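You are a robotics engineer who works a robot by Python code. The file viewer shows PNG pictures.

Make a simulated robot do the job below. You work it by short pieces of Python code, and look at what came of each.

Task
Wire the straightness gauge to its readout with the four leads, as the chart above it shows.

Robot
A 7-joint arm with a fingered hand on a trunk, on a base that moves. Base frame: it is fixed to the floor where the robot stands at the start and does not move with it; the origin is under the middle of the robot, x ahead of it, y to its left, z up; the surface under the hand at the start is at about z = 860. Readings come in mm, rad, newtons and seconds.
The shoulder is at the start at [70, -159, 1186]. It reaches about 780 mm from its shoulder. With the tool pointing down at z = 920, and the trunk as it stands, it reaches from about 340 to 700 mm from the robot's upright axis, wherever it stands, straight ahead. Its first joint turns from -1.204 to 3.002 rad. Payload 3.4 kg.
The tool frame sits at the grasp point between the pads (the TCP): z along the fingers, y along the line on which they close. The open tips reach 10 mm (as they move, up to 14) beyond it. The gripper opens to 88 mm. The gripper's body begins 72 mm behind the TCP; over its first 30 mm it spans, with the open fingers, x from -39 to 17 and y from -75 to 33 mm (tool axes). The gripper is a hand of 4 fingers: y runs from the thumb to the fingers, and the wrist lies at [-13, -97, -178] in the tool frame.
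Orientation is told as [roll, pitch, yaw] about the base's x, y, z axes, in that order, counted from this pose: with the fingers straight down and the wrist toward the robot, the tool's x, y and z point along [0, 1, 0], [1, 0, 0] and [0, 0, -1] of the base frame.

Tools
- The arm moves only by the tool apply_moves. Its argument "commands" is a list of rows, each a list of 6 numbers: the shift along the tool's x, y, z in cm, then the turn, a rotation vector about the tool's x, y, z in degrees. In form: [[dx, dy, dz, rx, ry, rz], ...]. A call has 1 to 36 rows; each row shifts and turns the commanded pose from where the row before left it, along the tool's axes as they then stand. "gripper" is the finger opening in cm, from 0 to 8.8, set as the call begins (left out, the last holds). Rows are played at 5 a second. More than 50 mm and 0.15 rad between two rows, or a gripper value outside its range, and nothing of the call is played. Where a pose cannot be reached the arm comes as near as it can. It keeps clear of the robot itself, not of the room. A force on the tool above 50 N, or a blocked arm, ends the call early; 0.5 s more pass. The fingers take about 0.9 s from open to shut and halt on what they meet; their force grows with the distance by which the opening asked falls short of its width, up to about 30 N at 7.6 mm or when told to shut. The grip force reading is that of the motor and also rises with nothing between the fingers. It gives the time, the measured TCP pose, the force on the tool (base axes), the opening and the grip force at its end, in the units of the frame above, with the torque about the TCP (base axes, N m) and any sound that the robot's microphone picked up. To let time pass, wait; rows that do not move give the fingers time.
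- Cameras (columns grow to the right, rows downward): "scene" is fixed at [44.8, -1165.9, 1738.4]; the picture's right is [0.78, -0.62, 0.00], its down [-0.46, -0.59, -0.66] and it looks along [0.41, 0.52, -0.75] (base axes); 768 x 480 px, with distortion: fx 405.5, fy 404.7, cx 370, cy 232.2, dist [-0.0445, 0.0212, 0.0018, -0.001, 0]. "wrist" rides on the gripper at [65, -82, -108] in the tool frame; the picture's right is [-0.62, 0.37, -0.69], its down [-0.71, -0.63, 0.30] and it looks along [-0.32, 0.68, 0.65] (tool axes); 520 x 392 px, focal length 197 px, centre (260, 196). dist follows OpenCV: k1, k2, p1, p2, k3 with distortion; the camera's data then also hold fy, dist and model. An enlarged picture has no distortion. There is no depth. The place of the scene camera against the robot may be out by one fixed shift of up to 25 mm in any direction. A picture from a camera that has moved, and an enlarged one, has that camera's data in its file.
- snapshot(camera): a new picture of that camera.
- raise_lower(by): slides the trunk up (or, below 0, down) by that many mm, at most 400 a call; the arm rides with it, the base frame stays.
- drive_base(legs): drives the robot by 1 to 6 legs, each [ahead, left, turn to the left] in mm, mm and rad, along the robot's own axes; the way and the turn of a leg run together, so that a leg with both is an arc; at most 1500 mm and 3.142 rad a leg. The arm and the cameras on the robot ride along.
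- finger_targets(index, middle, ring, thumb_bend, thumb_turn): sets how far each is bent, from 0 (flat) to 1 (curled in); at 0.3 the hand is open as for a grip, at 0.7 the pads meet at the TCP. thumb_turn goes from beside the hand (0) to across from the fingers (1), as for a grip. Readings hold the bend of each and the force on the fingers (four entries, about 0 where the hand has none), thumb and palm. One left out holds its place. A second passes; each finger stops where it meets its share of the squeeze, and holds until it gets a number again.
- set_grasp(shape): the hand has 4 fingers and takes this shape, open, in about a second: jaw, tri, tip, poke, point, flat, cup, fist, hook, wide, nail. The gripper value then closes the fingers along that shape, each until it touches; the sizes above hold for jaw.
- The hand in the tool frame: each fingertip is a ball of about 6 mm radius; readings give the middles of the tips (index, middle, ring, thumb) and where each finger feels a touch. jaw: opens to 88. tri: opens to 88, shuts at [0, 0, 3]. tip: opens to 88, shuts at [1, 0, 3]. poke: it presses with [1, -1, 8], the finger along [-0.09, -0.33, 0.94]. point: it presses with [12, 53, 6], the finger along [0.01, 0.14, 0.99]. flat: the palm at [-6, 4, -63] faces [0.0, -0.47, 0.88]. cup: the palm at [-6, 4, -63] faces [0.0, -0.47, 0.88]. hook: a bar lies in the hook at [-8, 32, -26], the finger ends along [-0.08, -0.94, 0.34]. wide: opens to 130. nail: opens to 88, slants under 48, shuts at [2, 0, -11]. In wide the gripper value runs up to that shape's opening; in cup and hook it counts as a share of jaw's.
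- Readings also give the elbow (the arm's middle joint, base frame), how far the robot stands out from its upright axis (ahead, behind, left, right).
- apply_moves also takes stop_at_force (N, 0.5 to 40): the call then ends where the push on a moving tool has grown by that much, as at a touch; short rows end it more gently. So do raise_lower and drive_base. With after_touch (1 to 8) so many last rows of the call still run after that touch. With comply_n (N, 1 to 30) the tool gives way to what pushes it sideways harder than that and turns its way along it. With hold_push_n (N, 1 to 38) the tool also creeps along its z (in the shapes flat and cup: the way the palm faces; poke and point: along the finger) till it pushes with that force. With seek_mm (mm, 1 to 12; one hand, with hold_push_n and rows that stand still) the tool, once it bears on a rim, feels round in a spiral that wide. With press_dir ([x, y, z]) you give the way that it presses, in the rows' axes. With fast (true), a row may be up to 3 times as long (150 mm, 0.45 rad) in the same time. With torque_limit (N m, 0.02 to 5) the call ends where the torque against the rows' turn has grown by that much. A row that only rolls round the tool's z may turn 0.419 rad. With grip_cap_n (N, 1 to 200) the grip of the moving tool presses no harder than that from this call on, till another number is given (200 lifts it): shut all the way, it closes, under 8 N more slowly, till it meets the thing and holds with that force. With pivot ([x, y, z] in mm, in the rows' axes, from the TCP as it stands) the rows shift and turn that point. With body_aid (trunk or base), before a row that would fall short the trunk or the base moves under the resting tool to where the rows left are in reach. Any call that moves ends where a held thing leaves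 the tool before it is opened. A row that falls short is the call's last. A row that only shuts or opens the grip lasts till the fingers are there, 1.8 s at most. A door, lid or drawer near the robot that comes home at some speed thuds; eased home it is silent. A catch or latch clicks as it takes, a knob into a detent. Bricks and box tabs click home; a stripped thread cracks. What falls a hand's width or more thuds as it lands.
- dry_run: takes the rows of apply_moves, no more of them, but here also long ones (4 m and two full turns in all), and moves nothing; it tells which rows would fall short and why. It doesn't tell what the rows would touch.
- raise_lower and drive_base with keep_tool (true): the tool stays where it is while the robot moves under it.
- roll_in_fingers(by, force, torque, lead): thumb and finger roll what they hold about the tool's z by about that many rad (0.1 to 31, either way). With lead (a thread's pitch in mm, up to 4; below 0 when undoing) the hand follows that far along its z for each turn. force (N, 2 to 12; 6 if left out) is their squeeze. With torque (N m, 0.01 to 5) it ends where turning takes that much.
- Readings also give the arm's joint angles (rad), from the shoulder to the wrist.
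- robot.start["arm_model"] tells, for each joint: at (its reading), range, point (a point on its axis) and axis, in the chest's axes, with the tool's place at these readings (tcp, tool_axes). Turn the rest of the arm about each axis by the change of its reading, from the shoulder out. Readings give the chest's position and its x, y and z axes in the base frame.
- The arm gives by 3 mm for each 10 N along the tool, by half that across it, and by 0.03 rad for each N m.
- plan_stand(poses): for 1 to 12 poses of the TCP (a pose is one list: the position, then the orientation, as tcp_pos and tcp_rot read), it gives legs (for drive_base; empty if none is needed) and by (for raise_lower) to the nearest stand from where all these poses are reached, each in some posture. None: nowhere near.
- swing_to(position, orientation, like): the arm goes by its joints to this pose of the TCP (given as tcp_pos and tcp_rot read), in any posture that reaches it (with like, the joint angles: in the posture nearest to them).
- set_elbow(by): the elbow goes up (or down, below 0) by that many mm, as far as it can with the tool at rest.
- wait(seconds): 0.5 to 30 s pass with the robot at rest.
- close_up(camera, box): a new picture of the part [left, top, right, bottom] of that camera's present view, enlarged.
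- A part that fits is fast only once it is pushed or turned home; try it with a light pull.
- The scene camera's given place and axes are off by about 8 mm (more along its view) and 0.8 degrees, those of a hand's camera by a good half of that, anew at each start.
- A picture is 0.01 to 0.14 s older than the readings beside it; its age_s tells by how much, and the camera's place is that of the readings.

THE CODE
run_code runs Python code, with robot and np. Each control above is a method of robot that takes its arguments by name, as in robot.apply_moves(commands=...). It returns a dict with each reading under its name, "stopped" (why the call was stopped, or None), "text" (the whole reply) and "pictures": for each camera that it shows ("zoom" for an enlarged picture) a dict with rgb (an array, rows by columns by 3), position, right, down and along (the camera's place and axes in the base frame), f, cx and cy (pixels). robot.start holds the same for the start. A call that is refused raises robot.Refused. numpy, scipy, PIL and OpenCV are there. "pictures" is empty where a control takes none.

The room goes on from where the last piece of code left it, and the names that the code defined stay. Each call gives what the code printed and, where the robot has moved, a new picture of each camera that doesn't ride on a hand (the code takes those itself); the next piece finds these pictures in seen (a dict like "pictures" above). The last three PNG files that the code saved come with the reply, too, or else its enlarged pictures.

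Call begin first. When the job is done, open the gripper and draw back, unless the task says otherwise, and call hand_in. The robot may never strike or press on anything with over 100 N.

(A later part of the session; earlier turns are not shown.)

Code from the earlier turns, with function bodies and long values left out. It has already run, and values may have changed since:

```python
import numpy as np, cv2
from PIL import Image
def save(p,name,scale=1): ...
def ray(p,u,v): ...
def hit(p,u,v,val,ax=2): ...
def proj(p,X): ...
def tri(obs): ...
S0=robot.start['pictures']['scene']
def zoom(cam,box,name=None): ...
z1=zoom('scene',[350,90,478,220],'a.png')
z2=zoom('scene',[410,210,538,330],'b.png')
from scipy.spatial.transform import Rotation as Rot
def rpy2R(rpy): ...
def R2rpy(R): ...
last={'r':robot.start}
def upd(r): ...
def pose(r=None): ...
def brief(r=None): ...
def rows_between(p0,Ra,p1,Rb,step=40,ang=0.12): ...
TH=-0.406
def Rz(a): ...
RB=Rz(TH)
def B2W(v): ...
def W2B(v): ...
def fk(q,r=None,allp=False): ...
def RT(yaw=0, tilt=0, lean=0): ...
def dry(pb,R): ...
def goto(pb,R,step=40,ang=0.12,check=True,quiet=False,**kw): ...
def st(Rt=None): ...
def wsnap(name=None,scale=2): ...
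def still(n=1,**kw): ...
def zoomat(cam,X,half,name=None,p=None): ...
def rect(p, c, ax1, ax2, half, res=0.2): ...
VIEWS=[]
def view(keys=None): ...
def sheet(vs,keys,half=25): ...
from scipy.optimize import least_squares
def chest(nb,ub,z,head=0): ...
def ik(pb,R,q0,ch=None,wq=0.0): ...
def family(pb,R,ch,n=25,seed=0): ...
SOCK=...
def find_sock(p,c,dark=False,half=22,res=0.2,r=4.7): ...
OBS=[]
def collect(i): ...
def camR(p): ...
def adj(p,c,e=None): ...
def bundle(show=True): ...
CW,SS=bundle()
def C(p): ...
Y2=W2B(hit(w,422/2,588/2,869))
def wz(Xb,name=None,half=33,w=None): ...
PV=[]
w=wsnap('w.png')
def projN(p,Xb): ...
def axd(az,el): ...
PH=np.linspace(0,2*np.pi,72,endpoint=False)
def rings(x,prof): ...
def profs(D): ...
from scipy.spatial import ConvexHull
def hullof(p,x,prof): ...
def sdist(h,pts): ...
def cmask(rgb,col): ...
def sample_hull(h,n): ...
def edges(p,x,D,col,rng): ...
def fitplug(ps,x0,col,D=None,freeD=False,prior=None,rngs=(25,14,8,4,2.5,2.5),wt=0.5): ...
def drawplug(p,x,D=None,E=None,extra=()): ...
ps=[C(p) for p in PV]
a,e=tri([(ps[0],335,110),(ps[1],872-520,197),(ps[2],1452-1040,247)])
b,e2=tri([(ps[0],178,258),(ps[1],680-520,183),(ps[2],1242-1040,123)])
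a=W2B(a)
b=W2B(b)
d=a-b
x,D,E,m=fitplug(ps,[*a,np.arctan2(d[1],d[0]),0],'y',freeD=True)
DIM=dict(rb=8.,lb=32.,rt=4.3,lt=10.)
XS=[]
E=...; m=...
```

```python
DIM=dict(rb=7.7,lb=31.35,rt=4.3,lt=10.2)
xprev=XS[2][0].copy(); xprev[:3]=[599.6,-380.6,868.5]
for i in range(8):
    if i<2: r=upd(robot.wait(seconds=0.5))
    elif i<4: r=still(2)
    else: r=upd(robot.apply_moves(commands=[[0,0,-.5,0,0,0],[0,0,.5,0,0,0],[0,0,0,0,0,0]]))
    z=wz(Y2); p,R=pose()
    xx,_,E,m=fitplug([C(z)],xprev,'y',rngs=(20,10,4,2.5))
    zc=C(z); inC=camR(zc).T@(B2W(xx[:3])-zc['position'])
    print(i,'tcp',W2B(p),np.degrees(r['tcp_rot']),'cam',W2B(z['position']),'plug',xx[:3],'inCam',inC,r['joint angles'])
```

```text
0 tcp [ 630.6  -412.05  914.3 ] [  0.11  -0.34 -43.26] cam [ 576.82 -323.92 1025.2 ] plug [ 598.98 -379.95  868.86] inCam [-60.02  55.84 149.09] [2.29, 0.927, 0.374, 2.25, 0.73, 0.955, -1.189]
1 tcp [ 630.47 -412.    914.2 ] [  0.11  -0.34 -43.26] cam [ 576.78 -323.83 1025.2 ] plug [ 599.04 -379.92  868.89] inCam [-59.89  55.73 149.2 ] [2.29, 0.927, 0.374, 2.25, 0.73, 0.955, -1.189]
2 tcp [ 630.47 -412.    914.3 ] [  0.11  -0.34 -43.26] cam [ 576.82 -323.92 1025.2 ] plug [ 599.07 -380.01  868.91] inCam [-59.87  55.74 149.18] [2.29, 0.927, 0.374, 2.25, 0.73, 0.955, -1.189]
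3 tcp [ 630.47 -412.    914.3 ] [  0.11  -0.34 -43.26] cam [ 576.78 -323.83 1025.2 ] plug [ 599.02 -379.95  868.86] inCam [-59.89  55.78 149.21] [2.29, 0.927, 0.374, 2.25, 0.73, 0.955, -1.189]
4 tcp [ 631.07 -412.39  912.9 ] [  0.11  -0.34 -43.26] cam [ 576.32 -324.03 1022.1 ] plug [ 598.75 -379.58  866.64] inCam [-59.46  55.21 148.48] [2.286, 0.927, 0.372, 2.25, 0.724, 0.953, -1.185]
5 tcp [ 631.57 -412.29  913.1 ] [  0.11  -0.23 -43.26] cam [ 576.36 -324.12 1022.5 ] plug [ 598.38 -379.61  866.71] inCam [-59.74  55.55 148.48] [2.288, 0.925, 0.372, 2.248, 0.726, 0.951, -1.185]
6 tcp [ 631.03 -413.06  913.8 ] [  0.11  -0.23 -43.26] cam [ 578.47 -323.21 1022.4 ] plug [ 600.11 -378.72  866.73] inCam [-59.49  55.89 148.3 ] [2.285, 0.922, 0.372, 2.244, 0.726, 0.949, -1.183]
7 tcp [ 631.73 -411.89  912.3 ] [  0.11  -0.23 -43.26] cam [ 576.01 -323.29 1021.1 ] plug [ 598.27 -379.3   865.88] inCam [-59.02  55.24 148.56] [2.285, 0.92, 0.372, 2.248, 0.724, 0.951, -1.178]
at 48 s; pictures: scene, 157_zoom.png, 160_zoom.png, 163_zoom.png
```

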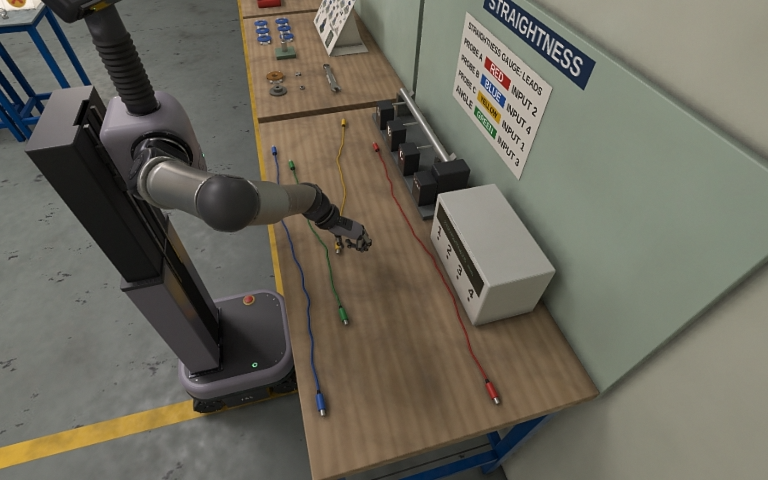

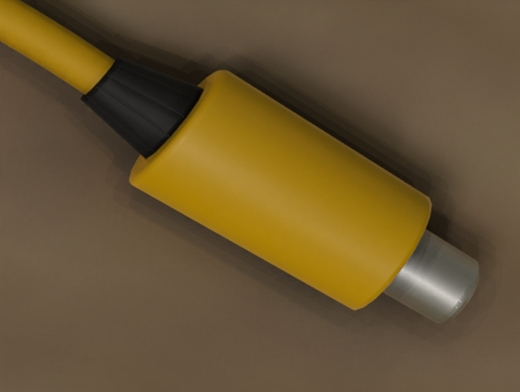

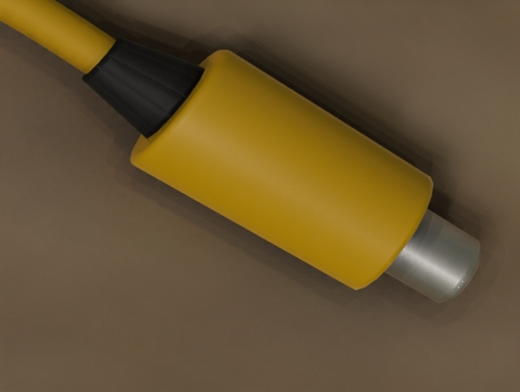

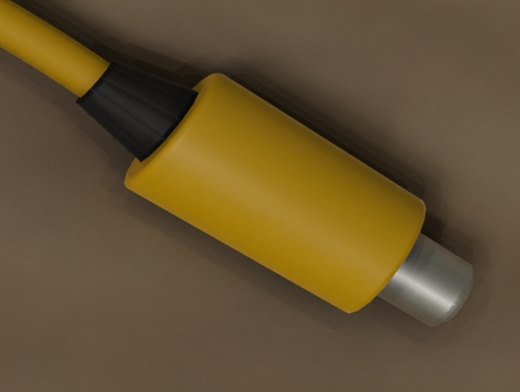

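```python
def drawplug(p,x,D=None,E=None,extra=()):
    im=np.array(p['rgb']).copy()
    for pr in profs(D or DIM):
        h=hullof(p,x,pr); cv2.polylines(im,[np.round(h.points[h.vertices]*16).astype(np.int32)],True,(0,255,255),1,cv2.LINE_AA,4)
    for X in extra:
        q=projN(p,X); cv2.drawMarker(im,(int(round(q[0])),int(round(q[1]))),(255,255,255),cv2.MARKER_CROSS,9,1)
    return im
XY2=np.array([598.7,-379.3,867.5,np.radians(-103.7),0.02])
PLOBS=[]
def addplug(i,z,x0,col,name):
    zc=C(z); xx,_,E,m=fitplug([zc],x0,col,rngs=(30,20,10,4,2.5))
    print(name,xx[:3],np.degrees(xx[3:]),round(m,2),len(E[0][0]))
    if m<0.45 and len(E[0][0])>90:
        mid=xx[:3]-axd(*xx[3:])*DIM['lb']/2; wc=C(VIEWS[i]['w'])
        OBS.append((i,name,projN(wc,mid))); SOCK.setdefault(name,list(mid))
        PLOBS.append((i,name,np.linalg.norm(B2W(mid)-wc['position'])))
    return drawplug(zc,xx)
def view2(keys='1234GCBA'):
    v=view([k for k in keys]); i=len(VIEWS)-1
    for k,z in v['z'].items():
        s,Xb,rr=find_sock(C(z),SOCK[k],dark=k in 'ABCG',half=16)
        ok=s>(0.8 if k in 'ABCG' else 0.93)
        if ok: OBS.append((i,k,proj(C(v['w']),B2W(Xb)))); print('  ',k,round(s,2),Xb)
    return i
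ims=[]
for pb,y,t,l in [([630,-412,913],-20,0,0),([640,-440,930],-30,35,0),([640,-420,950],-30,-25,0),([640,-440,940],-50,0,25),([620,-400,940],-70,0,-20),([570,-420,930],-130,10,0),([560,-370,930],-170,15,0)]:
    if goto(pb,RT(y,t,l)) is None: continue
    print(last['r']['joint angles'])
    i=view2('1234G'); z=wz(Y2,w=VIEWS[i]['w']); ims.append(addplug(i,z,XY2,'y','y2'))
while len(ims)<8: ims.append(ims[0]*0)
Image.fromarray(np.vstack([np.hstack(ims[:4]),np.hstack(ims[4:8])])).resize((1560,588)).save('a.png')
```

```text
t 48.8 B [ 629.64 -412.35  913.8 ] roterr(deg,B) [ 0.26  0.21 -0.11] F [ 0.04 -0.09 -0.1 ] open 39.7 gf 0.1 stop None
[2.295, 0.923, 0.363, 2.248, 0.738, 0.942, -1.192]
   1 0.99 [ 858.11 -442.37  901.78]
   2 0.99 [ 858.32 -506.82  901.85]
   3 0.99 [ 858.44 -571.39  901.93]
   4 1.0 [ 858.83 -636.01  901.79]
y2 [ 598.99 -380.12  867.22] [-104.45    2.62] 0.26 142
t 50.6 B [ 639.45 -440.24  930.3 ] roterr(deg,B) [-0.24  0.14  0.38] F [-0.42  0.47 -0.2 ] open 39.7 gf 0.1 stop None
[2.545, 1.735, 0.223, 2.225, 0.602, 0.67, -1.429]
   1 0.99 [ 858.11 -437.97  904.18]
   2 0.99 [ 858.32 -502.02  904.25]
   3 0.99 [ 858.44 -565.99  904.13]
   4 0.99 [ 858.83 -630.21  904.19]
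   G 0.94 [ 857.31 -260.25  904.33]
y2 [ 601.5  -378.49  867.2 ] [-103.78   -0.22] 0.22 143
t 52.9 B [ 639.4  -419.37  949.8 ] roterr(deg,B) [-0.05 -0.24 -0.19] F [0.13 0.71 0.3 ] open 39.7 gf 0.0 stop None
[2.26, 0.511, 0.483, 2.061, 1.246, 1.269, -1.316]
   1 0.99 [ 858.11 -448.17  901.38]
   2 0.99 [ 858.32 -514.22  901.25]
   3 0.99 [ 858.44 -579.79  901.13]
y2 [ 596.56 -380.89  868.73] [-103.96    1.36] 0.21 141
t 54.8 B [ 640.41 -439.18  940.  ] roterr(deg,B) [-0.    0.06 -0.05] F [ 1.21 -0.79 -0.5 ] open 39.7 gf 0.1 stop None
[2.29, 0.935, 0.506, 1.894, 1.613, 1.051, -1.484]
   3 0.99 [ 858.44 -573.19  897.13]
   4 0.99 [ 858.83 -639.81  896.79]
y2 [ 598.03 -377.93  867.98] [-104.     -0.51] 0.2 157
t 56.9 B [ 619.71 -401.16  940.2 ] roterr(deg,B) [ 0.15 -0.06 -0.09] F [-0.75 -0.54  0.7 ] open 39.7 gf 0.0 stop None
[2.119, 0.337, 0.546, 2.091, 1.312, 1.569, -0.309]
   1 0.99 [ 858.11 -446.57  901.18]
   2 0.99 [ 858.32 -512.02  901.05]
   3 1.0 [ 858.44 -577.39  900.93]
   4 1.0 [ 858.83 -643.01  900.79]
y2 [ 599.39 -380.2   866.24] [-103.64    1.47] 0.23 143
t 59.3 B [ 571.5  -419.93  930.1 ] roterr(deg,B) [-0.22 -0.08 -0.06] F [-0.53  0.21 -0.4 ] open 39.7 gf 0.2 stop None
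[2.089, 0.634, 0.648, 1.991, 1.765, 1.552, 0.284]
y2 [ 601.71 -379.    866.98] [-104.44   -1.04] 0.18 149
t 60.9 B [ 559.05 -370.96  929.7 ] roterr(deg,B) [-0.1   0.16  0.16] F [-0.36  0.83  0.  ] open 39.7 gf 0.0 stop None
[1.988, 0.531, 0.73, 1.777, 2.169, 1.555, 0.801]
y2 [ 598.4  -379.57  866.62] [-104.21   -0.63] 0.16 151
at 61 s; pictures: scene, a.png
```

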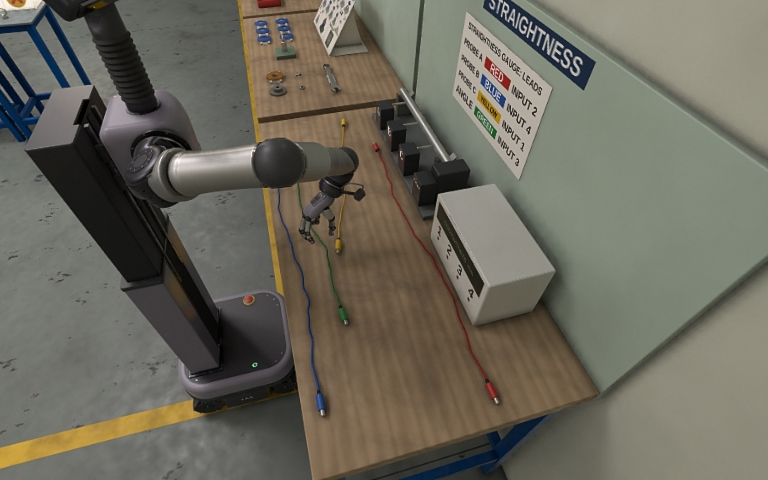

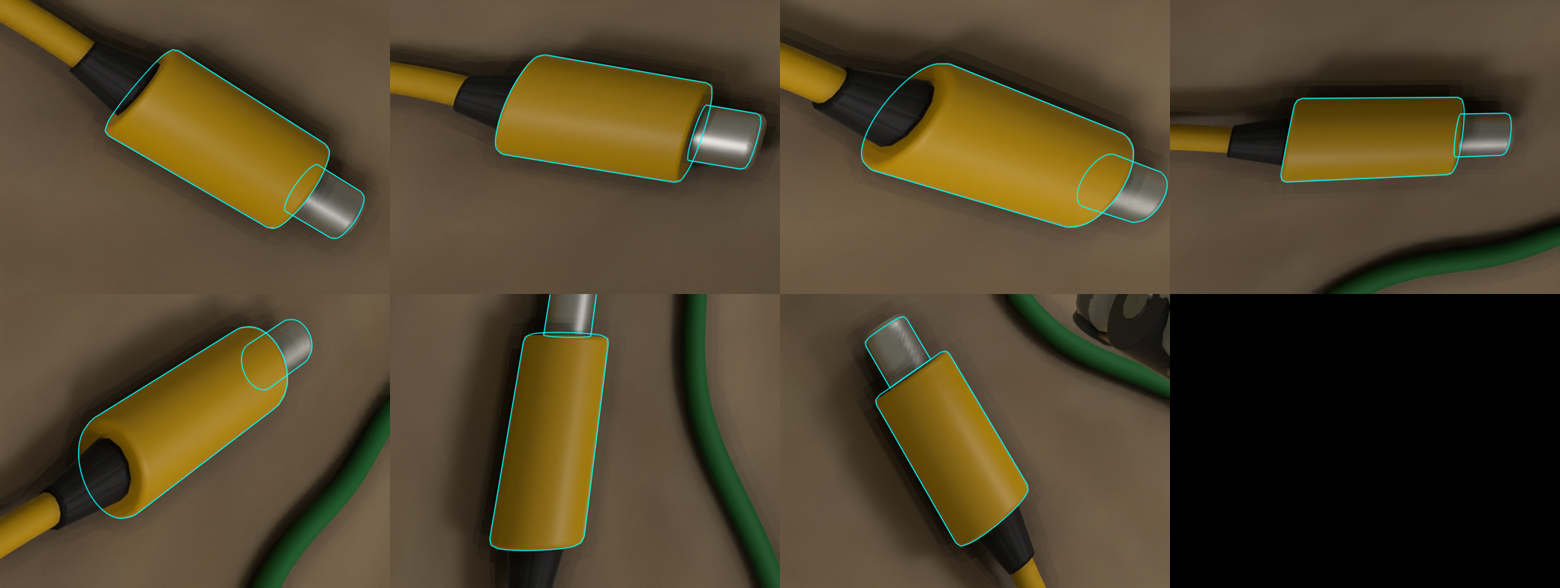

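```python
offs=np.array([v['w']['pose'][1].T@(v['w']['position']-v['w']['pose'][0]) for v in VIEWS]); print(offs.mean(0),offs.std(0))
MT=offs.mean(0); MR=Rot.from_matrix([v['w']['pose'][1].T@camR(v['w']) for v in VIEWS]).mean().as_matrix()
def blend(p,a,b,ps_=None):
    P,R=ps_ or p['pose']; q=dict(p)
    q['position']=(1-a)*np.array(p['position'])+a*(P+R@MT)
    Rg=Rot.from_matrix(camR(p)); Rt=Rot.from_matrix(R@MR)
    Rm=(Rot.from_rotvec(b*(Rt*Rg.inv()).as_rotvec())*Rg).as_matrix(); q['right'],q['down'],q['along']=Rm.T
    return q
def bundle(a,b,show=True):
    keys=sorted(set(k for _,k,_ in OBS)); ids=sorted(set(i for i,_,_ in OBS))
    x0=np.r_[np.zeros(6),1,np.ravel([SOCK[k] for k in keys]),np.zeros(6*len(ids))]
    Wv={i:blend(VIEWS[i]['w'],a,b) for i in ids}; n0=7+3*len(keys)
    def f(x):
        c=x[:6];S=x[7:n0].reshape(-1,3);E=x[n0:].reshape(-1,6)
        P={i:adj(Wv[i],c,E[j]) for j,i in enumerate(ids)}
        res=[(projN(P[i],S[keys.index(k)])-uv)/0.12 for i,k,uv in OBS]
        dr=[(np.linalg.norm(B2W(S[keys.index(k)])-P[i]['position'])-x[6]*d)/0.7 for i,k,d in PLOBS]
        return np.r_[np.ravel(res),dr,c[:3]/4,c[3:]/0.007,(E[:,:3]/0.8).ravel(),(E[:,3:]/0.0015).ravel()]
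    s=least_squares(f,x0,x_scale='jac'); x=s.x
    sd=np.sqrt(np.diag(np.linalg.inv(s.jac.T@s.jac))); S=x[7:n0].reshape(-1,3);E=x[n0:].reshape(-1,6)
    print(a,b,'cost',round(2*s.cost,1),'n',2*len(OBS),'cam',x[:3],np.degrees(x[3:6]),'scale',round(x[6],4),'sd',sd[:3],np.degrees(sd[3:6]),round(sd[6],4),'Erms',E[:,:3].std().round(2),np.degrees(E[:,3:].std()).round(3))
    if show:
        for j,k in enumerate(keys): print(k,S[j],sd[7+3*j:10+3*j])
        print(np.c_[ids,E[:,:3],np.degrees(E[:,3:])])
    return x[:6],x[6],{k:S[j] for j,k in enumerate(keys)}
for a,b in [(0,0),(1,1),(1,0),(.75,.5)]: out=bundle(a,b,show=(a==.75))
```

```text
[  64.78  -81.16 -109.25] [0.59 1.02 0.85]
0 0 cost 51.3 n 98 cam [ -2.2   -4.32 -12.38] [-0.2   0.13  0.25] scale 1.0348 sd [0.66 0.61 0.84] [0.1  0.09 0.09] 0.0041 Erms 0.57 0.036
1 1 cost 41.9 n 98 cam [ -2.66  -3.42 -11.95] [-0.16  0.15  0.31] scale 1.0351 sd [0.66 0.61 0.84] [0.1  0.09 0.09] 0.0042 Erms 0.47 0.033
1 0 cost 39.9 n 98 cam [ -2.67  -3.51 -11.96] [-0.22  0.18  0.31] scale 1.035 sd [0.66 0.61 0.84] [0.1  0.09 0.09] 0.0042 Erms 0.47 0.03
0.75 0.5 cost 34.2 n 98 cam [ -2.55  -3.67 -12.06] [-0.19  0.15  0.29] scale 1.035 sd [0.66 0.61 0.84] [0.1  0.09 0.09] 0.0042 Erms 0.42 0.025
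1 [ 857.19 -440.36  910.07] [0.6  0.51 0.99]
2 [ 857.29 -505.22  910.2 ] [0.62 0.53 1.01]
3 [ 857.4  -570.12  910.25] [0.66 0.58 1.03]
4 [ 857.48 -634.93  910.41] [0.76 0.73 1.09]
G [ 856.29 -261.    910.32] [0.8  0.64 1.09]
y2 [ 602.56 -363.42  868.59] [0.37 0.38 0.89]
[[ 0.    0.81  0.48  0.07  0.04 -0.05  0.03]
 [ 1.    0.38 -0.2  -0.17  0.01 -0.02 -0.01]
 [ 2.   -0.69  0.17  0.25 -0.03  0.02  0.02]
 [ 3.   -0.17 -0.26 -0.04 -0.01  0.01 -0.02]
 [ 4.   -0.44 -0.44  0.49 -0.05  0.01 -0.04]
 [ 5.   -0.12 -0.83 -0.59  0.03 -0.    0.02]
 [ 6.    1.13  0.21  0.43 -0.01 -0.04  0.02]
 [ 7.   -0.21 -0.03 -0.03 -0.    0.01 -0.  ]
 [ 8.   -0.58  0.04 -0.14  0.01  0.02 -0.03]
 [ 9.   -0.38  0.42 -0.39  0.01  0.02 -0.01]
 [10.   -0.24  0.46 -0.24  0.03  0.04  0.01]
 [11.    0.57 -0.09 -0.22 -0.01 -0.03 -0.03]
 [12.   -0.2  -0.28  0.13 -0.04 -0.   -0.  ]
 [13.    0.74  0.49  0.26 -0.    0.    0.07]
 [14.   -0.82  0.23  0.03  0.01  0.03  0.01]
 [15.    0.22 -0.38  0.15 -0.01 -0.01  0.  ]]
at 61 s; pictures: none, as the robot has not moved
```

```python
CW,sc,SS=out
CW=CW.copy(); CW[2]=-12.5
DIM=dict(rb=8.0,lb=32.55,rt=4.46,lt=10.6)
for k in SS: SOCK[k]=list(SS[k])
def C(p):
    return adj(blend(p,.75,.5) if 'pose' in p else p,CW)
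def view(keys=None):
    w=wsnap(); v={'w':w,'z':{}}; wc=C(w)
    for k in (keys or '1234GCBA'):
        X=B2W(SOCK[k])
        if (X-wc['position'])@wc['along']<30: continue
        u,vv=proj(wc,X)
        if 15<u<505 and 15<vv<377:
            u0=min(max(u-43,0),520-87);v0=min(max(vv-33,0),392-66)
            v['z'][k]=zoom('wrist',[u0,v0,u0+87,v0+66]); v['z'][k]['pose']=w['pose']
    VIEWS.append(v); return v
goto([600,-370,1000],RT(-90,15)); still(3,gripper=1.6)
def tips():
    p,R=pose(); return [W2B(p+R@np.array(t)) for t in last['r']['fingertips']]
z=wz(W2B(pose()[0])); zc=C(z); im=np.array(z['rgb']).copy()
for t in tips():
    q=projN(zc,t); rr=6*zc['f']/np.linalg.norm(B2W(t)-zc['position']); cv2.circle(im,(int(q[0]),int(q[1])),int(rr),(0,255,255),1)
Image.fromarray(im).resize((1040,784)).save('a.png')
# scene camera
zy=zoom('scene',[300,215,380,275],'b.png')
pts=[(z2,SOCK['1'],(238.5,113.5)),(z2,SOCK['2'],(276,187.5)),(z2,SOCK['3'],(316.5,268.5)),(z2,SOCK['4'],(360,356)),(z1,SOCK['G'],(388,381)),(S0,SOCK['y2'],(338,244.5))]
def fs(c): return np.r_[np.ravel([(projN(adj(p,c),X)-uv)*405/p['f']/0.15 for p,X,uv in pts]),c[:3]/15,c[3:]/0.014]
s=least_squares(fs,np.zeros(6),x_scale='jac'); CS=s.x; print(CS[:3],np.degrees(CS[3:]),s.fun)
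def CSn(p): return adj(p,CS)
for n,(u,v) in dict(b1=(274,151),g1=(291,165),y1=(344,122),r1=(375,147),y2=(338,245),g2=(343,315),b2=(321,403),r2=(492,390),c2=(598,395),c3=(258,123),c1=(312,479)).items():
    print(n,W2B(hit(CSn(S0),u,v,868 if n[0]!='c' else 860)))
for k,uv in dict(C=(333,273),B=(290,186),A=(251,108)).items():
    print(k,W2B(hit(CSn(z1),*uv,910.2)))
```

```text
t 63.9 B [ 598.52 -370.11 1000.3 ] roterr(deg,B) [ 0.17 -0.07  0.1 ] F [-0.09 -0.04  0.2 ] open 39.7 gf 0.0 stop None
[-5.61 22.46  7.98] [-0.06  0.53 -0.76] [ 0.95 -0.86  0.14  0.06 -0.47 -0.06 -0.3   0.46 -0.55  0.12  0.25  0.28 -0.37  1.5   0.53 -0.07  0.66 -0.95]
b1 [476.68  95.33 868.  ]
g1 [522.99   6.65 868.  ]
y1 [744.91 209.6  868.  ]
r1 [815.92  35.12 868.  ]
y2 [ 602.23 -364.47  868.  ]
g2 [ 569.36 -578.45  868.  ]
b2 [ 482.14 -766.94  868.  ]
r2 [ 834.19 -831.65  868.  ]
c2 [1053.25 -898.47  860.  ]
c3 [436.16 291.44 860.  ]
c1 [ 441.01 -896.02  860.  ]
C [ 855.18 -120.69  910.2 ]
B [854.97   8.26 910.2 ]
A [854.34 139.   910.2 ]
at 65 s; pictures: scene, a.png, b.png
```

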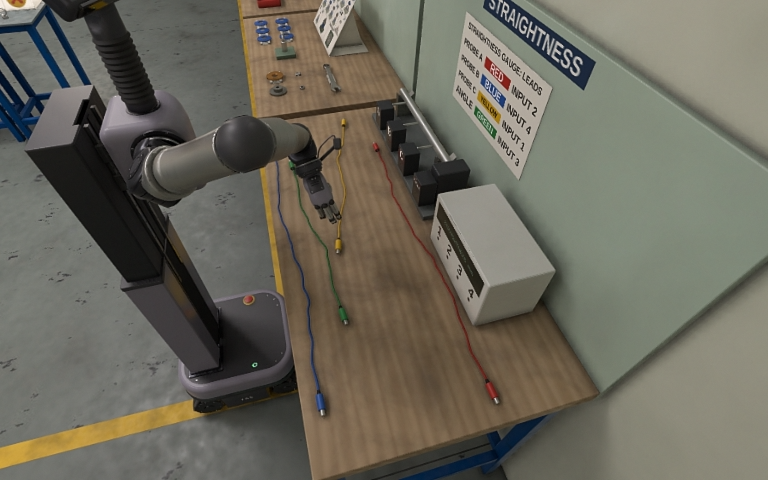

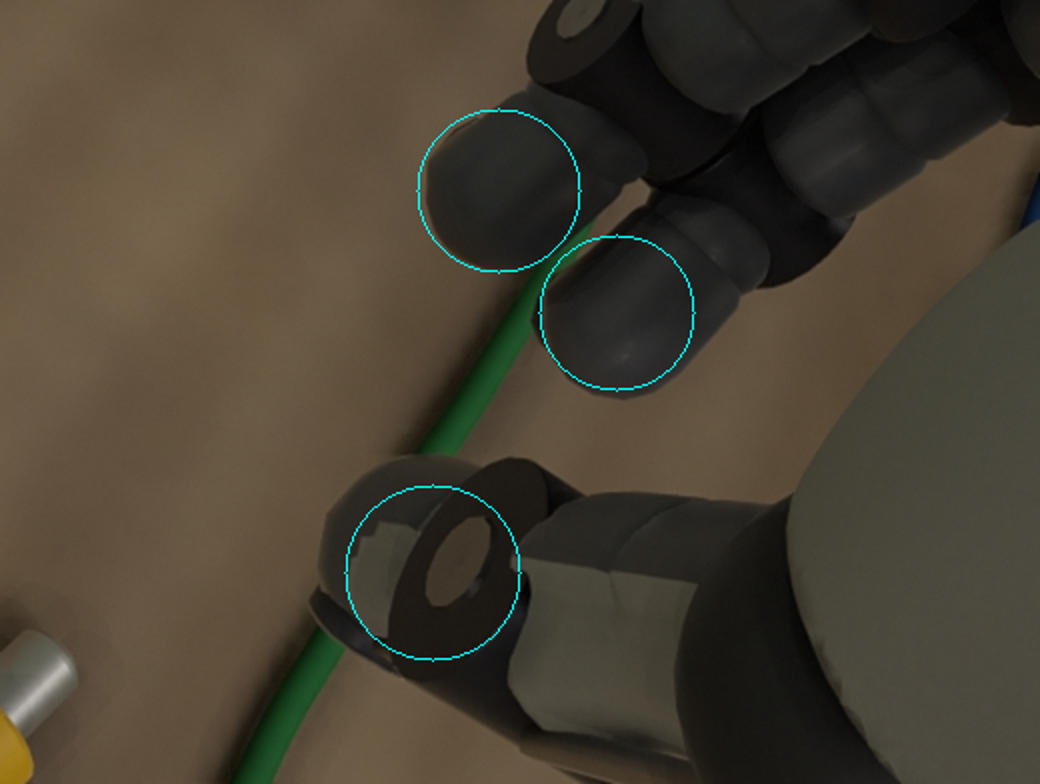

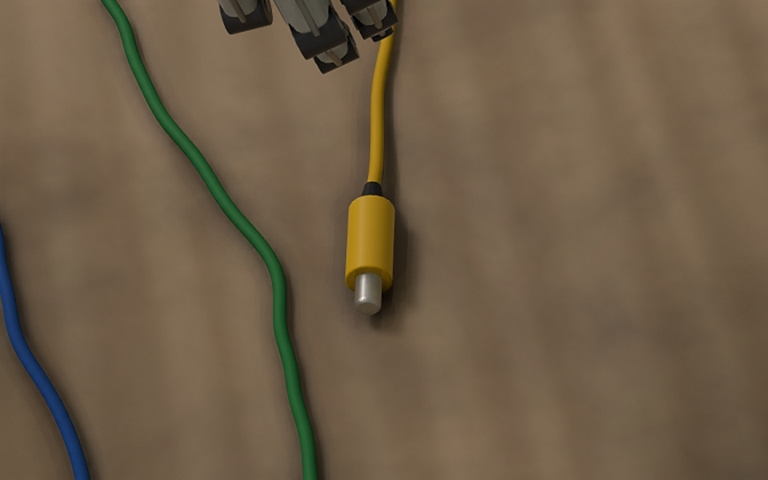

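```python
SOCK.update({'C':[855.5,-121,910.2],'B':[855.3,8.3,910.2],'A':[855,139,910.2]})
def base():
    r=last['r']; x,y,h=r['robot x, y, heading']; b=W2B([x,y,0]); return b[0],b[1],h-TH
def drive_to(n,u,head=0,**kw):
    n0,u0,h0=base(); d=Rz(-h0)@np.array([n-n0,u-u0,0])
    r=upd(robot.drive_base(legs=[[float(d[0]),float(d[1]),float(np.radians(head)-h0)]],**kw)); print('base',np.array(base()),'stop',r['stopped']); return r
print(base())
drive_to(183,100)
for pb,y,t in [([690,-170,980],-45,15),([700,-40,970],-30,15)]:
    if goto(pb,RT(y,t)) is None: continue
    print(last['r']['joint angles']); i=view2()
save(VIEWS[-1]['w'],'w.png',2)
drive_to(183,280)
for pb,y,t in [([700,100,970],-45,15),([740,20,960],0,15)]:
    if goto(pb,RT(y,t)) is None: continue
    print(last['r']['joint angles']); i=view2()
save(VIEWS[-1]['w'],'w2.png',2)
```

```text
(np.float64(181.45317951440958), np.float64(-202.06346439698456), 0.0)
base [177.45 107.3    0.01] stop None
t 69.9 B [ 689.87 -172.14  978.7 ] roterr(deg,B) [ 0.17 -0.25 -0.21] F [ 1.13  0.16 -0.2 ] open 15.5 gf 0.0 stop None
[2.487, 1.042, 0.332, 2.068, 0.958, 0.923, -1.079]
   1 1.0 [ 857.19 -441.56  909.67]
   2 0.99 [ 857.29 -506.82  909.8 ]
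   3 0.99 [ 857.4  -572.32  909.65]
   4 0.99 [ 857.48 -637.73  909.61]
   G 0.97 [ 856.29 -260.4   910.32]
   C 0.95 [ 855.5 -120.6  911. ]
t 71.1 B [701.35 -38.33 969.4 ] roterr(deg,B) [-0.12  0.34  0.15] F [-0.41  0.7  -0.4 ] open 15.5 gf 0.1 stop None
[2.262, 0.742, 0.574, 2.079, 0.958, 0.876, -0.965]
   C 0.95 [ 855.5 -116.4  912. ]
   B 0.96 [855.3  12.1 911.2]
   A 0.97 [855.  141.6 910.6]
base [186.32 274.28   0.  ] stop None
t 74.5 B [699.45  99.53 970.  ] roterr(deg,B) [ 0.13 -0.13  0.31] F [-0.38  0.38  0.  ] open 15.5 gf 0.0 stop None
[2.271, 0.749, 0.567, 2.096, 0.995, 1.031, -0.784]
   1 0.98 [ 857.19 -440.76  911.47]
   2 0.98 [ 857.29 -505.22  911.8 ]
   3 0.97 [ 857.4  -569.92  911.85]
   4 0.97 [ 857.48 -634.53  912.01]
   G 0.86 [ 856.29 -259.8   911.72]
   C 0.93 [ 855.5 -119.6  911.8]
   B 0.96 [855.3   9.5 911.4]
   A 0.97 [855.  138.8 911.2]
t 76.7 B [738.47  19.65 961.1 ] roterr(deg,B) [-0.1   0.23 -0.4 ] F [-0.21 -0.53 -0.1 ] open 15.5 gf 0.0 stop None
[2.313, 0.969, 0.363, 1.71, 1.815, 0.316, -2.55]
   A 0.97 [855.  138.6 911.2]
at 77 s; pictures: scene, w.png, w2.png
```

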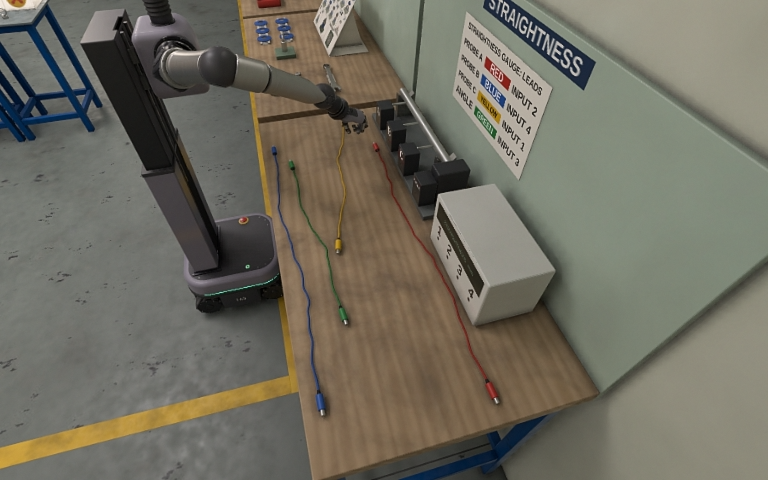

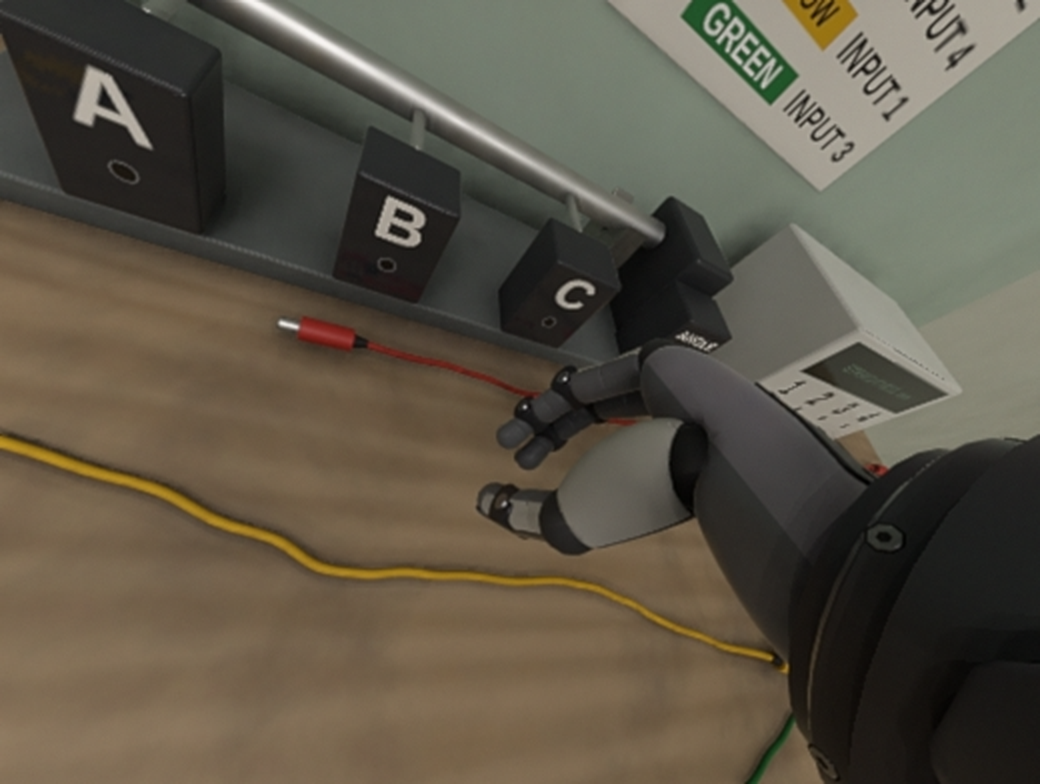

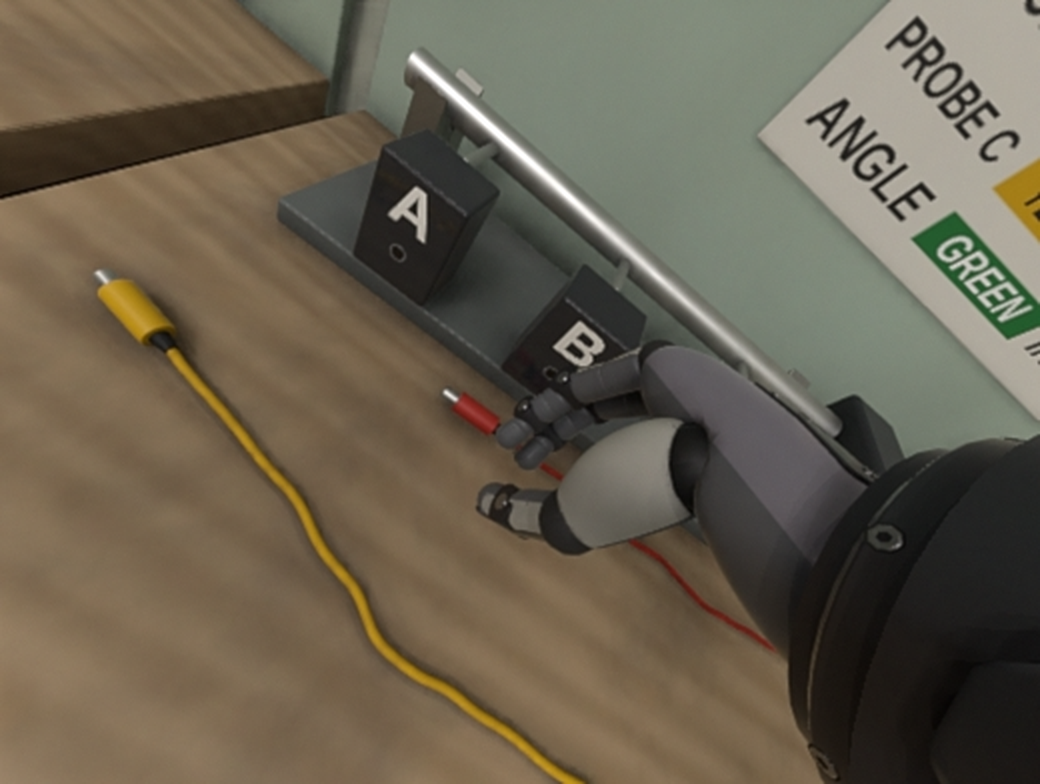

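```python
SOCK.update({'C':[855.8,-119.8,910.6],'B':[855.5,10,910.6],'A':[855.3,139.5,910.6]})
wc=C(VIEWS[-1]['w'])
a=W2B(hit(wc,458/2,402/2,868.5)); b=W2B(hit(wc,495/2,428/2,868.5)); d=a-b
z=wz((a+b)/2); x,_,E,m=fitplug([C(z)],[*a,np.arctan2(d[1],d[0]),0],'r',rngs=(20,10,4,2.5),prior=lambda v:np.array([(v[2]-868.5)*3,v[4]*300]))
print(x[:3],np.degrees(x[3:]),m); XR1=x
Image.fromarray(drawplug(C(z),x)).save('a.png')
w2=C(VIEWS[-3]['w'])
for nm,uv in dict(Btl=(363,163),Btr=(459,213),Bbl=(333,278),Bbr=(416,302),Atr=(186,96)).items(): print(nm,W2B(hit({**w2,'position':W2B(w2['position']),'right':W2B(w2['right']),'down':W2B(w2['down']),'along':W2B(w2['along'])},uv[0]/2,uv[1]/2,855.5,0)@RB.T))
still(3,gripper=2.4); print(last['r']['fingertips'])
S=robot.snapshot(camera='scene')['pictures']['scene']
zs=zoomat('scene',pose()[0]+[0,0,50],40,p=CSn(S)); p,R=pose(); zc=CSn(zs); im=cv2.resize(np.array(zs['rgb']),None,fx=1.5,fy=1.5,interpolation=cv2.INTER_CUBIC)
for t in tips():
    q=projN(zc,t)*1.5; cv2.circle(im,(int(q[0]),int(q[1])),14,(0,255,255),1)
for yy in (30,40,50):
    A=projN(zc,W2B(p+R@[-7,yy,5]))*1.5;B_=projN(zc,W2B(p+R@[-7,yy,-80]))*1.5; cv2.line(im,tuple(A.astype(int)),tuple(B_.astype(int)),(255,255,0),1)
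for zz in (0,-20,-40,-60,-80):
    A=projN(zc,W2B(p+R@[-7,30,zz]))*1.5;B_=projN(zc,W2B(p+R@[-7,50,zz]))*1.5; cv2.line(im,tuple(A.astype(int)),tuple(B_.astype(int)),(255,255,0),1)
Image.fromarray(im).save('b.png')
```

```text
[823.23  48.57 864.17] [90.96 -0.02] 0.2227691050402818
Btl [855.5   39.87 970.83]
Btr [855.5  -14.48 967.65]
Bbl [855.5   40.47 883.91]
Bbr [855.5  -15.38 886.65]
Atr [855.5  112.78 964.13]
[[7.4, 17.9, 3.3], [-7.1, 17.9, 3.8], [-20.9, -6.6, -45.3], [-0.3, -17.6, 1.7]]
at 78 s; pictures: scene, a.png, b.png
```

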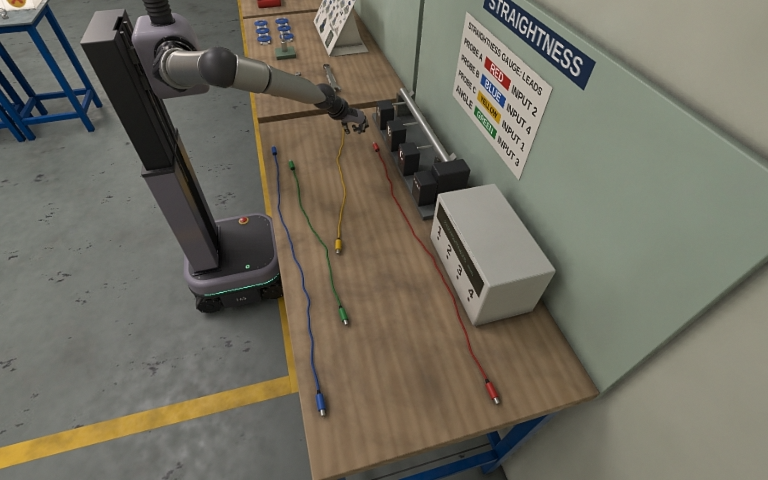

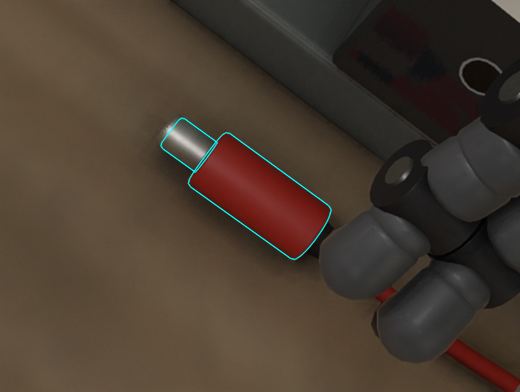

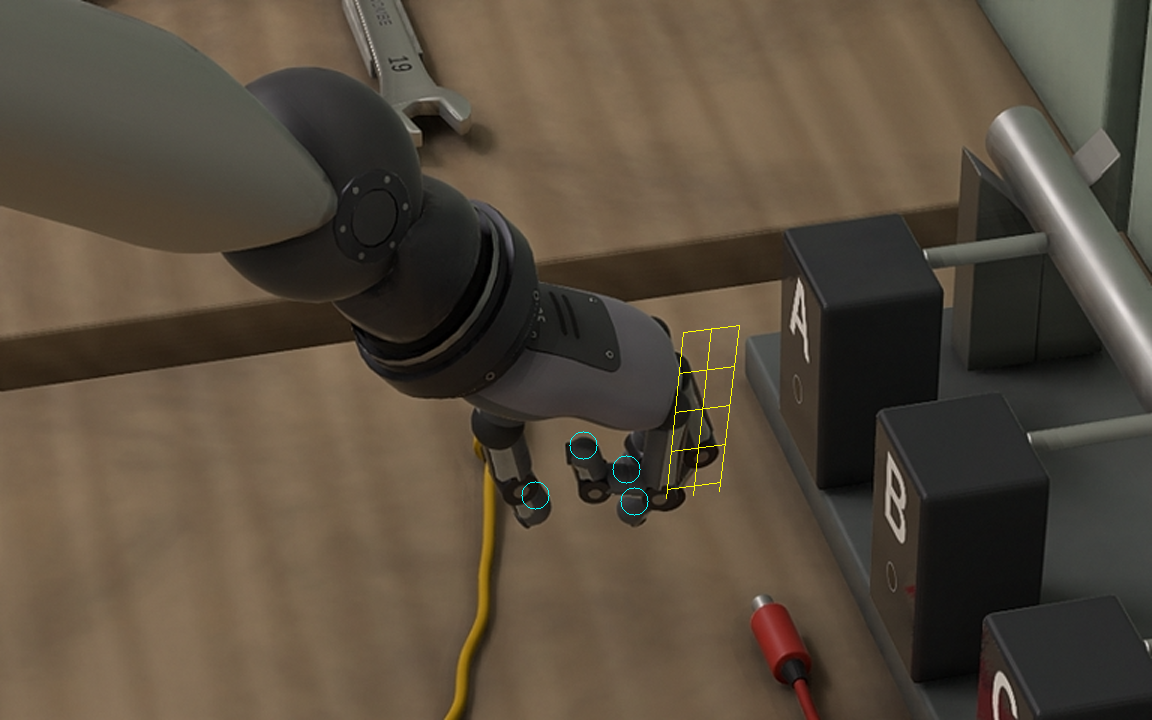

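```python
def fitplug(ps,x0,col,D=None,prior=None,rngs=(25,14,8,4,2.5,2.5),wt=0.5,freeS=False):
    D0=dict(D or DIM); x=np.r_[np.array(x0,float)[:5],0.0]   # x[5]: edge bias in px
    for rng in rngs:
        E=[edges(p,x,D0,col,rng) for p in ps]; c=max(0.5,rng/5); pb,pt=profs(D0)
        def raw(v):
            res=[np.zeros(0)]
            for p,(eb,et) in zip(ps,E):
                if len(eb): res.append(sdist(hullof(p,v,pb),eb)-v[5])
                if len(et): res.append(wt*sdist(hullof(p,v,pt),et))
            return np.concatenate(res)
        def f(v):
            r=raw(v); r=np.sign(r)*c*np.sqrt(np.log1p((r/c)**2))
            return np.r_[r,prior(v) if prior else [],v[5]*(2 if freeS else 100),(v[:3]-x[:3])*.01,(v[3:5]-x[3:5])*.3]
        s=least_squares(f,x,x_scale=[1,1,1,.03,.03,.3]); x=s.x
    return x,D0,E,(np.median(np.abs(raw(x))) if len(raw(x)) else 99)
ZP=868.5
tablep=lambda v:np.array([(v[2]-ZP)*10,v[4]*500])
x,_,E,m=fitplug([C(z)],XR1,'r',rngs=(10,4,2.5),prior=tablep,freeS=True); print(x[:3],np.degrees(x[3:5]),x[5],m); XR1=x
print('plate',W2B(hit(w2,0,89,884)),W2B(hit(w2,150,140,884)),W2B(hit(w2,0,100,860)))
goto([700,60,980],RT(-30,15))
drive_to(183,130,keep_tool=True); st(); print(last['r']['joint angles'],last['r']['elbow'])
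for m,q,e,wr in family([819,33,870],RT(0,0,-20),None,n=14)[:8]: print(round(m,2),q,e,wr)
print(dry([790,33,930],RT(0,0,-20)))
```

```text
[819.99  49.3  868.5 ] [90.94 -0.  ] -0.6031027771351954 0.15666451622123423
plate [850.72 189.79 884.  ] [844.87  58.19 884.  ] [858.26 200.   860.  ]
t 79.1 B [699.98  59.81 980.4 ] roterr(deg,B) [-0.1  -0.08  0.44] F [-0.76 -0.    0.4 ] open 22.9 gf 0.1 stop None
base [182.75 136.25   0.  ] stop None
t 82.8 B [700.34  59.75 980.  ]  F [ 0.22 -0.01 -1.1 ] open 22.9 gf 0.1 stop None
[2.244, 0.487, 0.667, 2.049, 1.063, 0.918, -0.81] [374.4, -314.7, 1329.3]
0.99 [ 1.52  0.6   1.05  1.53  0.27  0.79 -1.33] [ 497.57 -163.49 1157.72] [ 667.12   20.32 1003.86]
0.99 [ 1.28  0.67  1.39  1.53  0.24  0.83 -1.59] [ 479.6  -177.3  1113.34] [ 667.11   20.33 1003.84]
0.97 [ 1.59  0.56  0.94  1.53  0.28  0.77 -1.24] [ 503.19 -155.4  1172.56] [ 667.13   20.31 1003.86]
0.4 [ 0.75  0.58  2.17  1.53  0.12  0.91 -2.14] [ 433.96 -157.81 1014.31] [ 667.1    20.37 1003.83]
0.01 [ 1.73  0.45  0.7   1.52 -2.85 -0.72  2.13] [ 514.62 -129.68 1204.8 ] [ 667.47   20.78 1004.3 ]
every row is in reach
fingertips at the last pose, as now bent (base frame): [[758.0, -282.0, 933.0], [753.0, -295.0, 933.0], [711.0, -292.0, 971.0], [724.0, -275.0, 922.0]]
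at 83 s; pictures: scene
```

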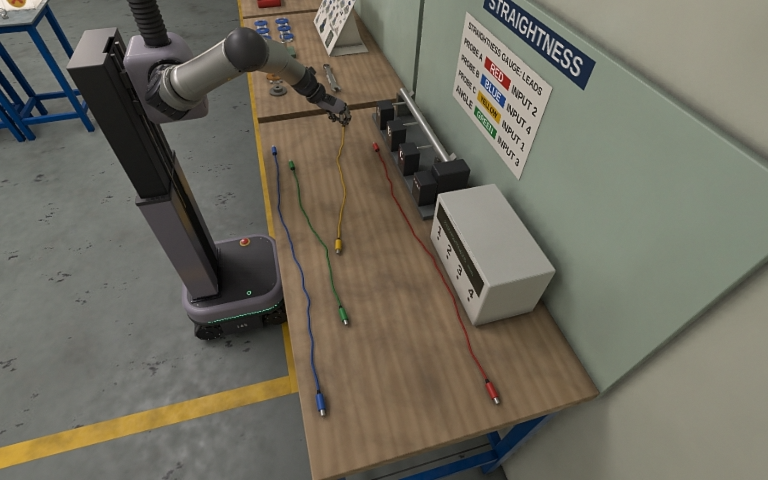

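```python
def look(name='v.png',Xb=None,x=None,half=45,shalf=40):
    Xb=W2B(pose()[0]) if Xb is None else np.array(Xb,float)
    z=wz(Xb,half=half); S=robot.snapshot(camera='scene')['pictures']['scene']
    zs=zoomat('scene',B2W(Xb),shalf,p=CSn(S))
    a=drawplug(C(z),x) if x is not None else np.array(z['rgb'])
    Image.fromarray(np.hstack([cv2.resize(a,(637,480),interpolation=cv2.INTER_CUBIC),zs['rgb']])).save(name)
    return z,zs
Rg=RT(1,0,-21)
goto([790,33,930],Rg,gripper=2.6); print(last['r']['joint angles'])
goto([816,33,895],Rg,stop_at_force=3,step=10)
print(tips()); z,zs=look()
```

```text
t 84.5 B [790.27  34.62 929.1 ] roterr(deg,B) [ 0.1   0.15 -0.04] F [0.7  0.41 0.6 ] open 24.9 gf 0.0 stop None
[2.019, 0.424, 0.525, 1.784, 0.33, 0.754, -0.874]
t 86.7 B [817.89  31.91 895.6 ] roterr(deg,B) [ 0.06 -0.31 -0.12] F [-0.89 -0.71  1.2 ] open 24.9 gf 0.0 stop None
[array([835.39,  38.97, 898.61]), array([837.25,  25.2 , 897.96]), array([795.6 ,  10.63, 935.38]), array([801.11,  31.36, 887.44])]
at 87 s; pictures: scene, v.png
```

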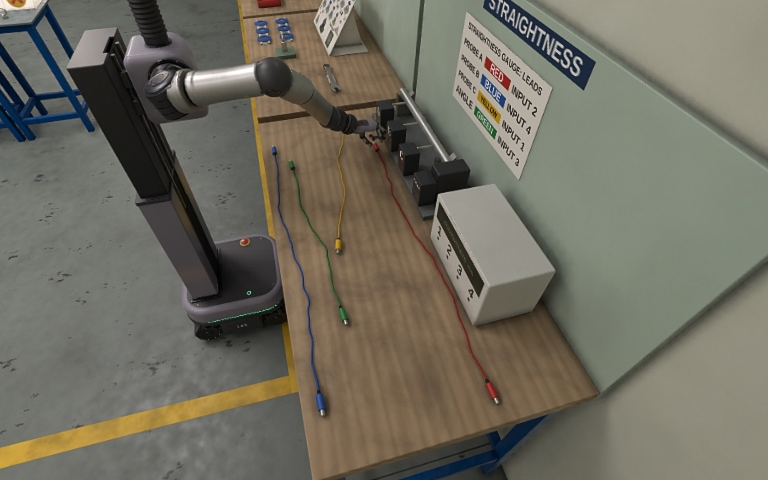

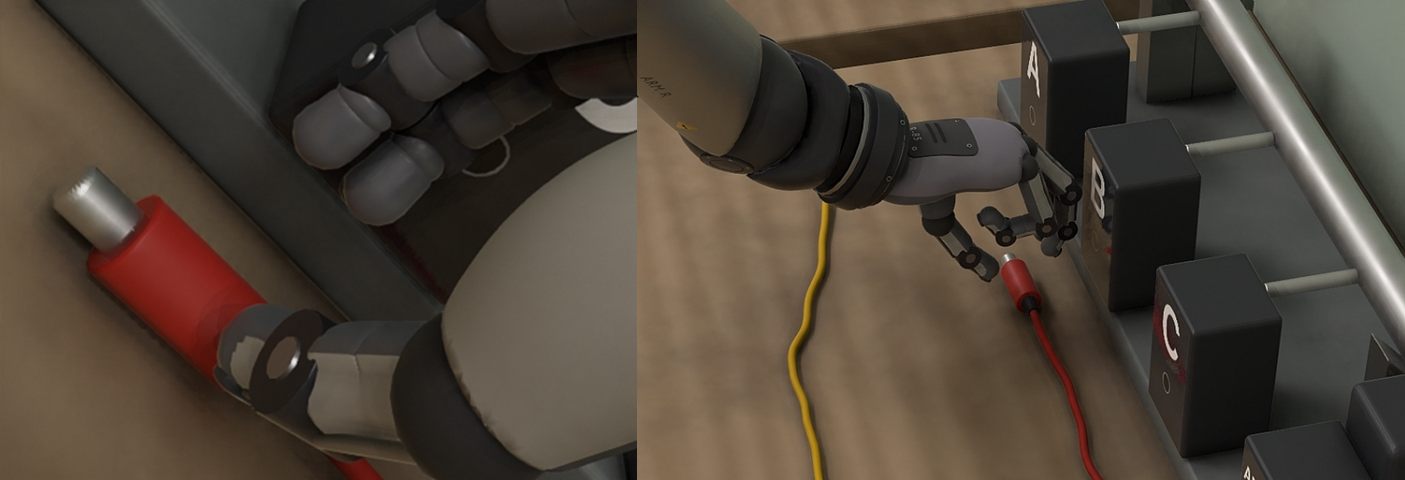

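```python
def rel(db,n=1,extra=0,show=True,**kw):
    p,R=pose(); d=R.T@B2W(db)/n/10
    r=upd(robot.apply_moves(commands=[[float(d[0]),float(d[1]),float(d[2]),0,0,0]]*n+[[0]*6]*extra,**kw))
    if show: st()
    return r
rel([-1,0,-14],n=4,stop_at_force=2.5)
r=rel([0,0,-10],n=8,stop_at_force=2.0); print(r['text']); print(tips())
z,zs=look()
```

```text
t 88.1 B [815.64  31.81 882.  ]  F [0.66 0.5  0.  ] open 24.9 gf 0.0 stop None
t 89.9 B [815.52  32.09 878.7 ]  F [ 0.55 -1.29  0.9 ] open 26.8 gf 0.1 stop stopped in row 6: the force on the tool changed by as much as was asked; the commanded pose now lies on the row's line, as far along as the tool got
t: 89.9
tcp_pos: [761.9, -292.6, 878.7]
tcp_rot: [0.001, -0.372, -0.391]
wrist_force: [0.0, -1.4, 0.9]
moment: [0.03, 0.03, 0.0]
opening: 26.8
gripper_force: 0.1
shape: tri
bend: [0.59, 0.58, 0.95, 0.57, 1.0]
finger forces: [0.0, 0.0, 0.0, 0.1, 0.7, 0.0]
fingertips: [[6.8, 17.5, 3.6], [-7.0, 18.8, 4.8], [-20.9, -6.6, -45.3], [0.5, -20.2, 1.6]]
touch: [-, -, -, [3.4, -21.6, 11.0]]
joint angles: [1.815, 0.382, 0.562, 1.567, 0.229, 0.717, -0.831]
elbow: [429.9, -312.4, 1227.8]
joints allow a turn about the tool's z of: [2.269, -2.094]
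trunk travel left (down, up): [-809.0, 31.0]
robot x, y, heading: [221.8, 53.0, -0.406]
stands out: [670.0, 259.0, 266.0, 323.0]
chest position: [222.2, 48.8, 1187.9]
chest axes: [[0.9183, -0.3959, -0.0008], [0.3959, 0.9183, 0.001], [0.0003, -0.0012, 1.0]]
stopped in row 6: the force on the tool changed by as much as was asked; the commanded pose now lies on the row's line, as far along as the tool got
[array([833.03,  39.16, 881.71]), array([834.89,  25.38, 881.06]), array([793.23,  10.81, 918.48]), array([797.28,  32.32, 869.87])]
at 90 s; pictures: scene, v.png
```

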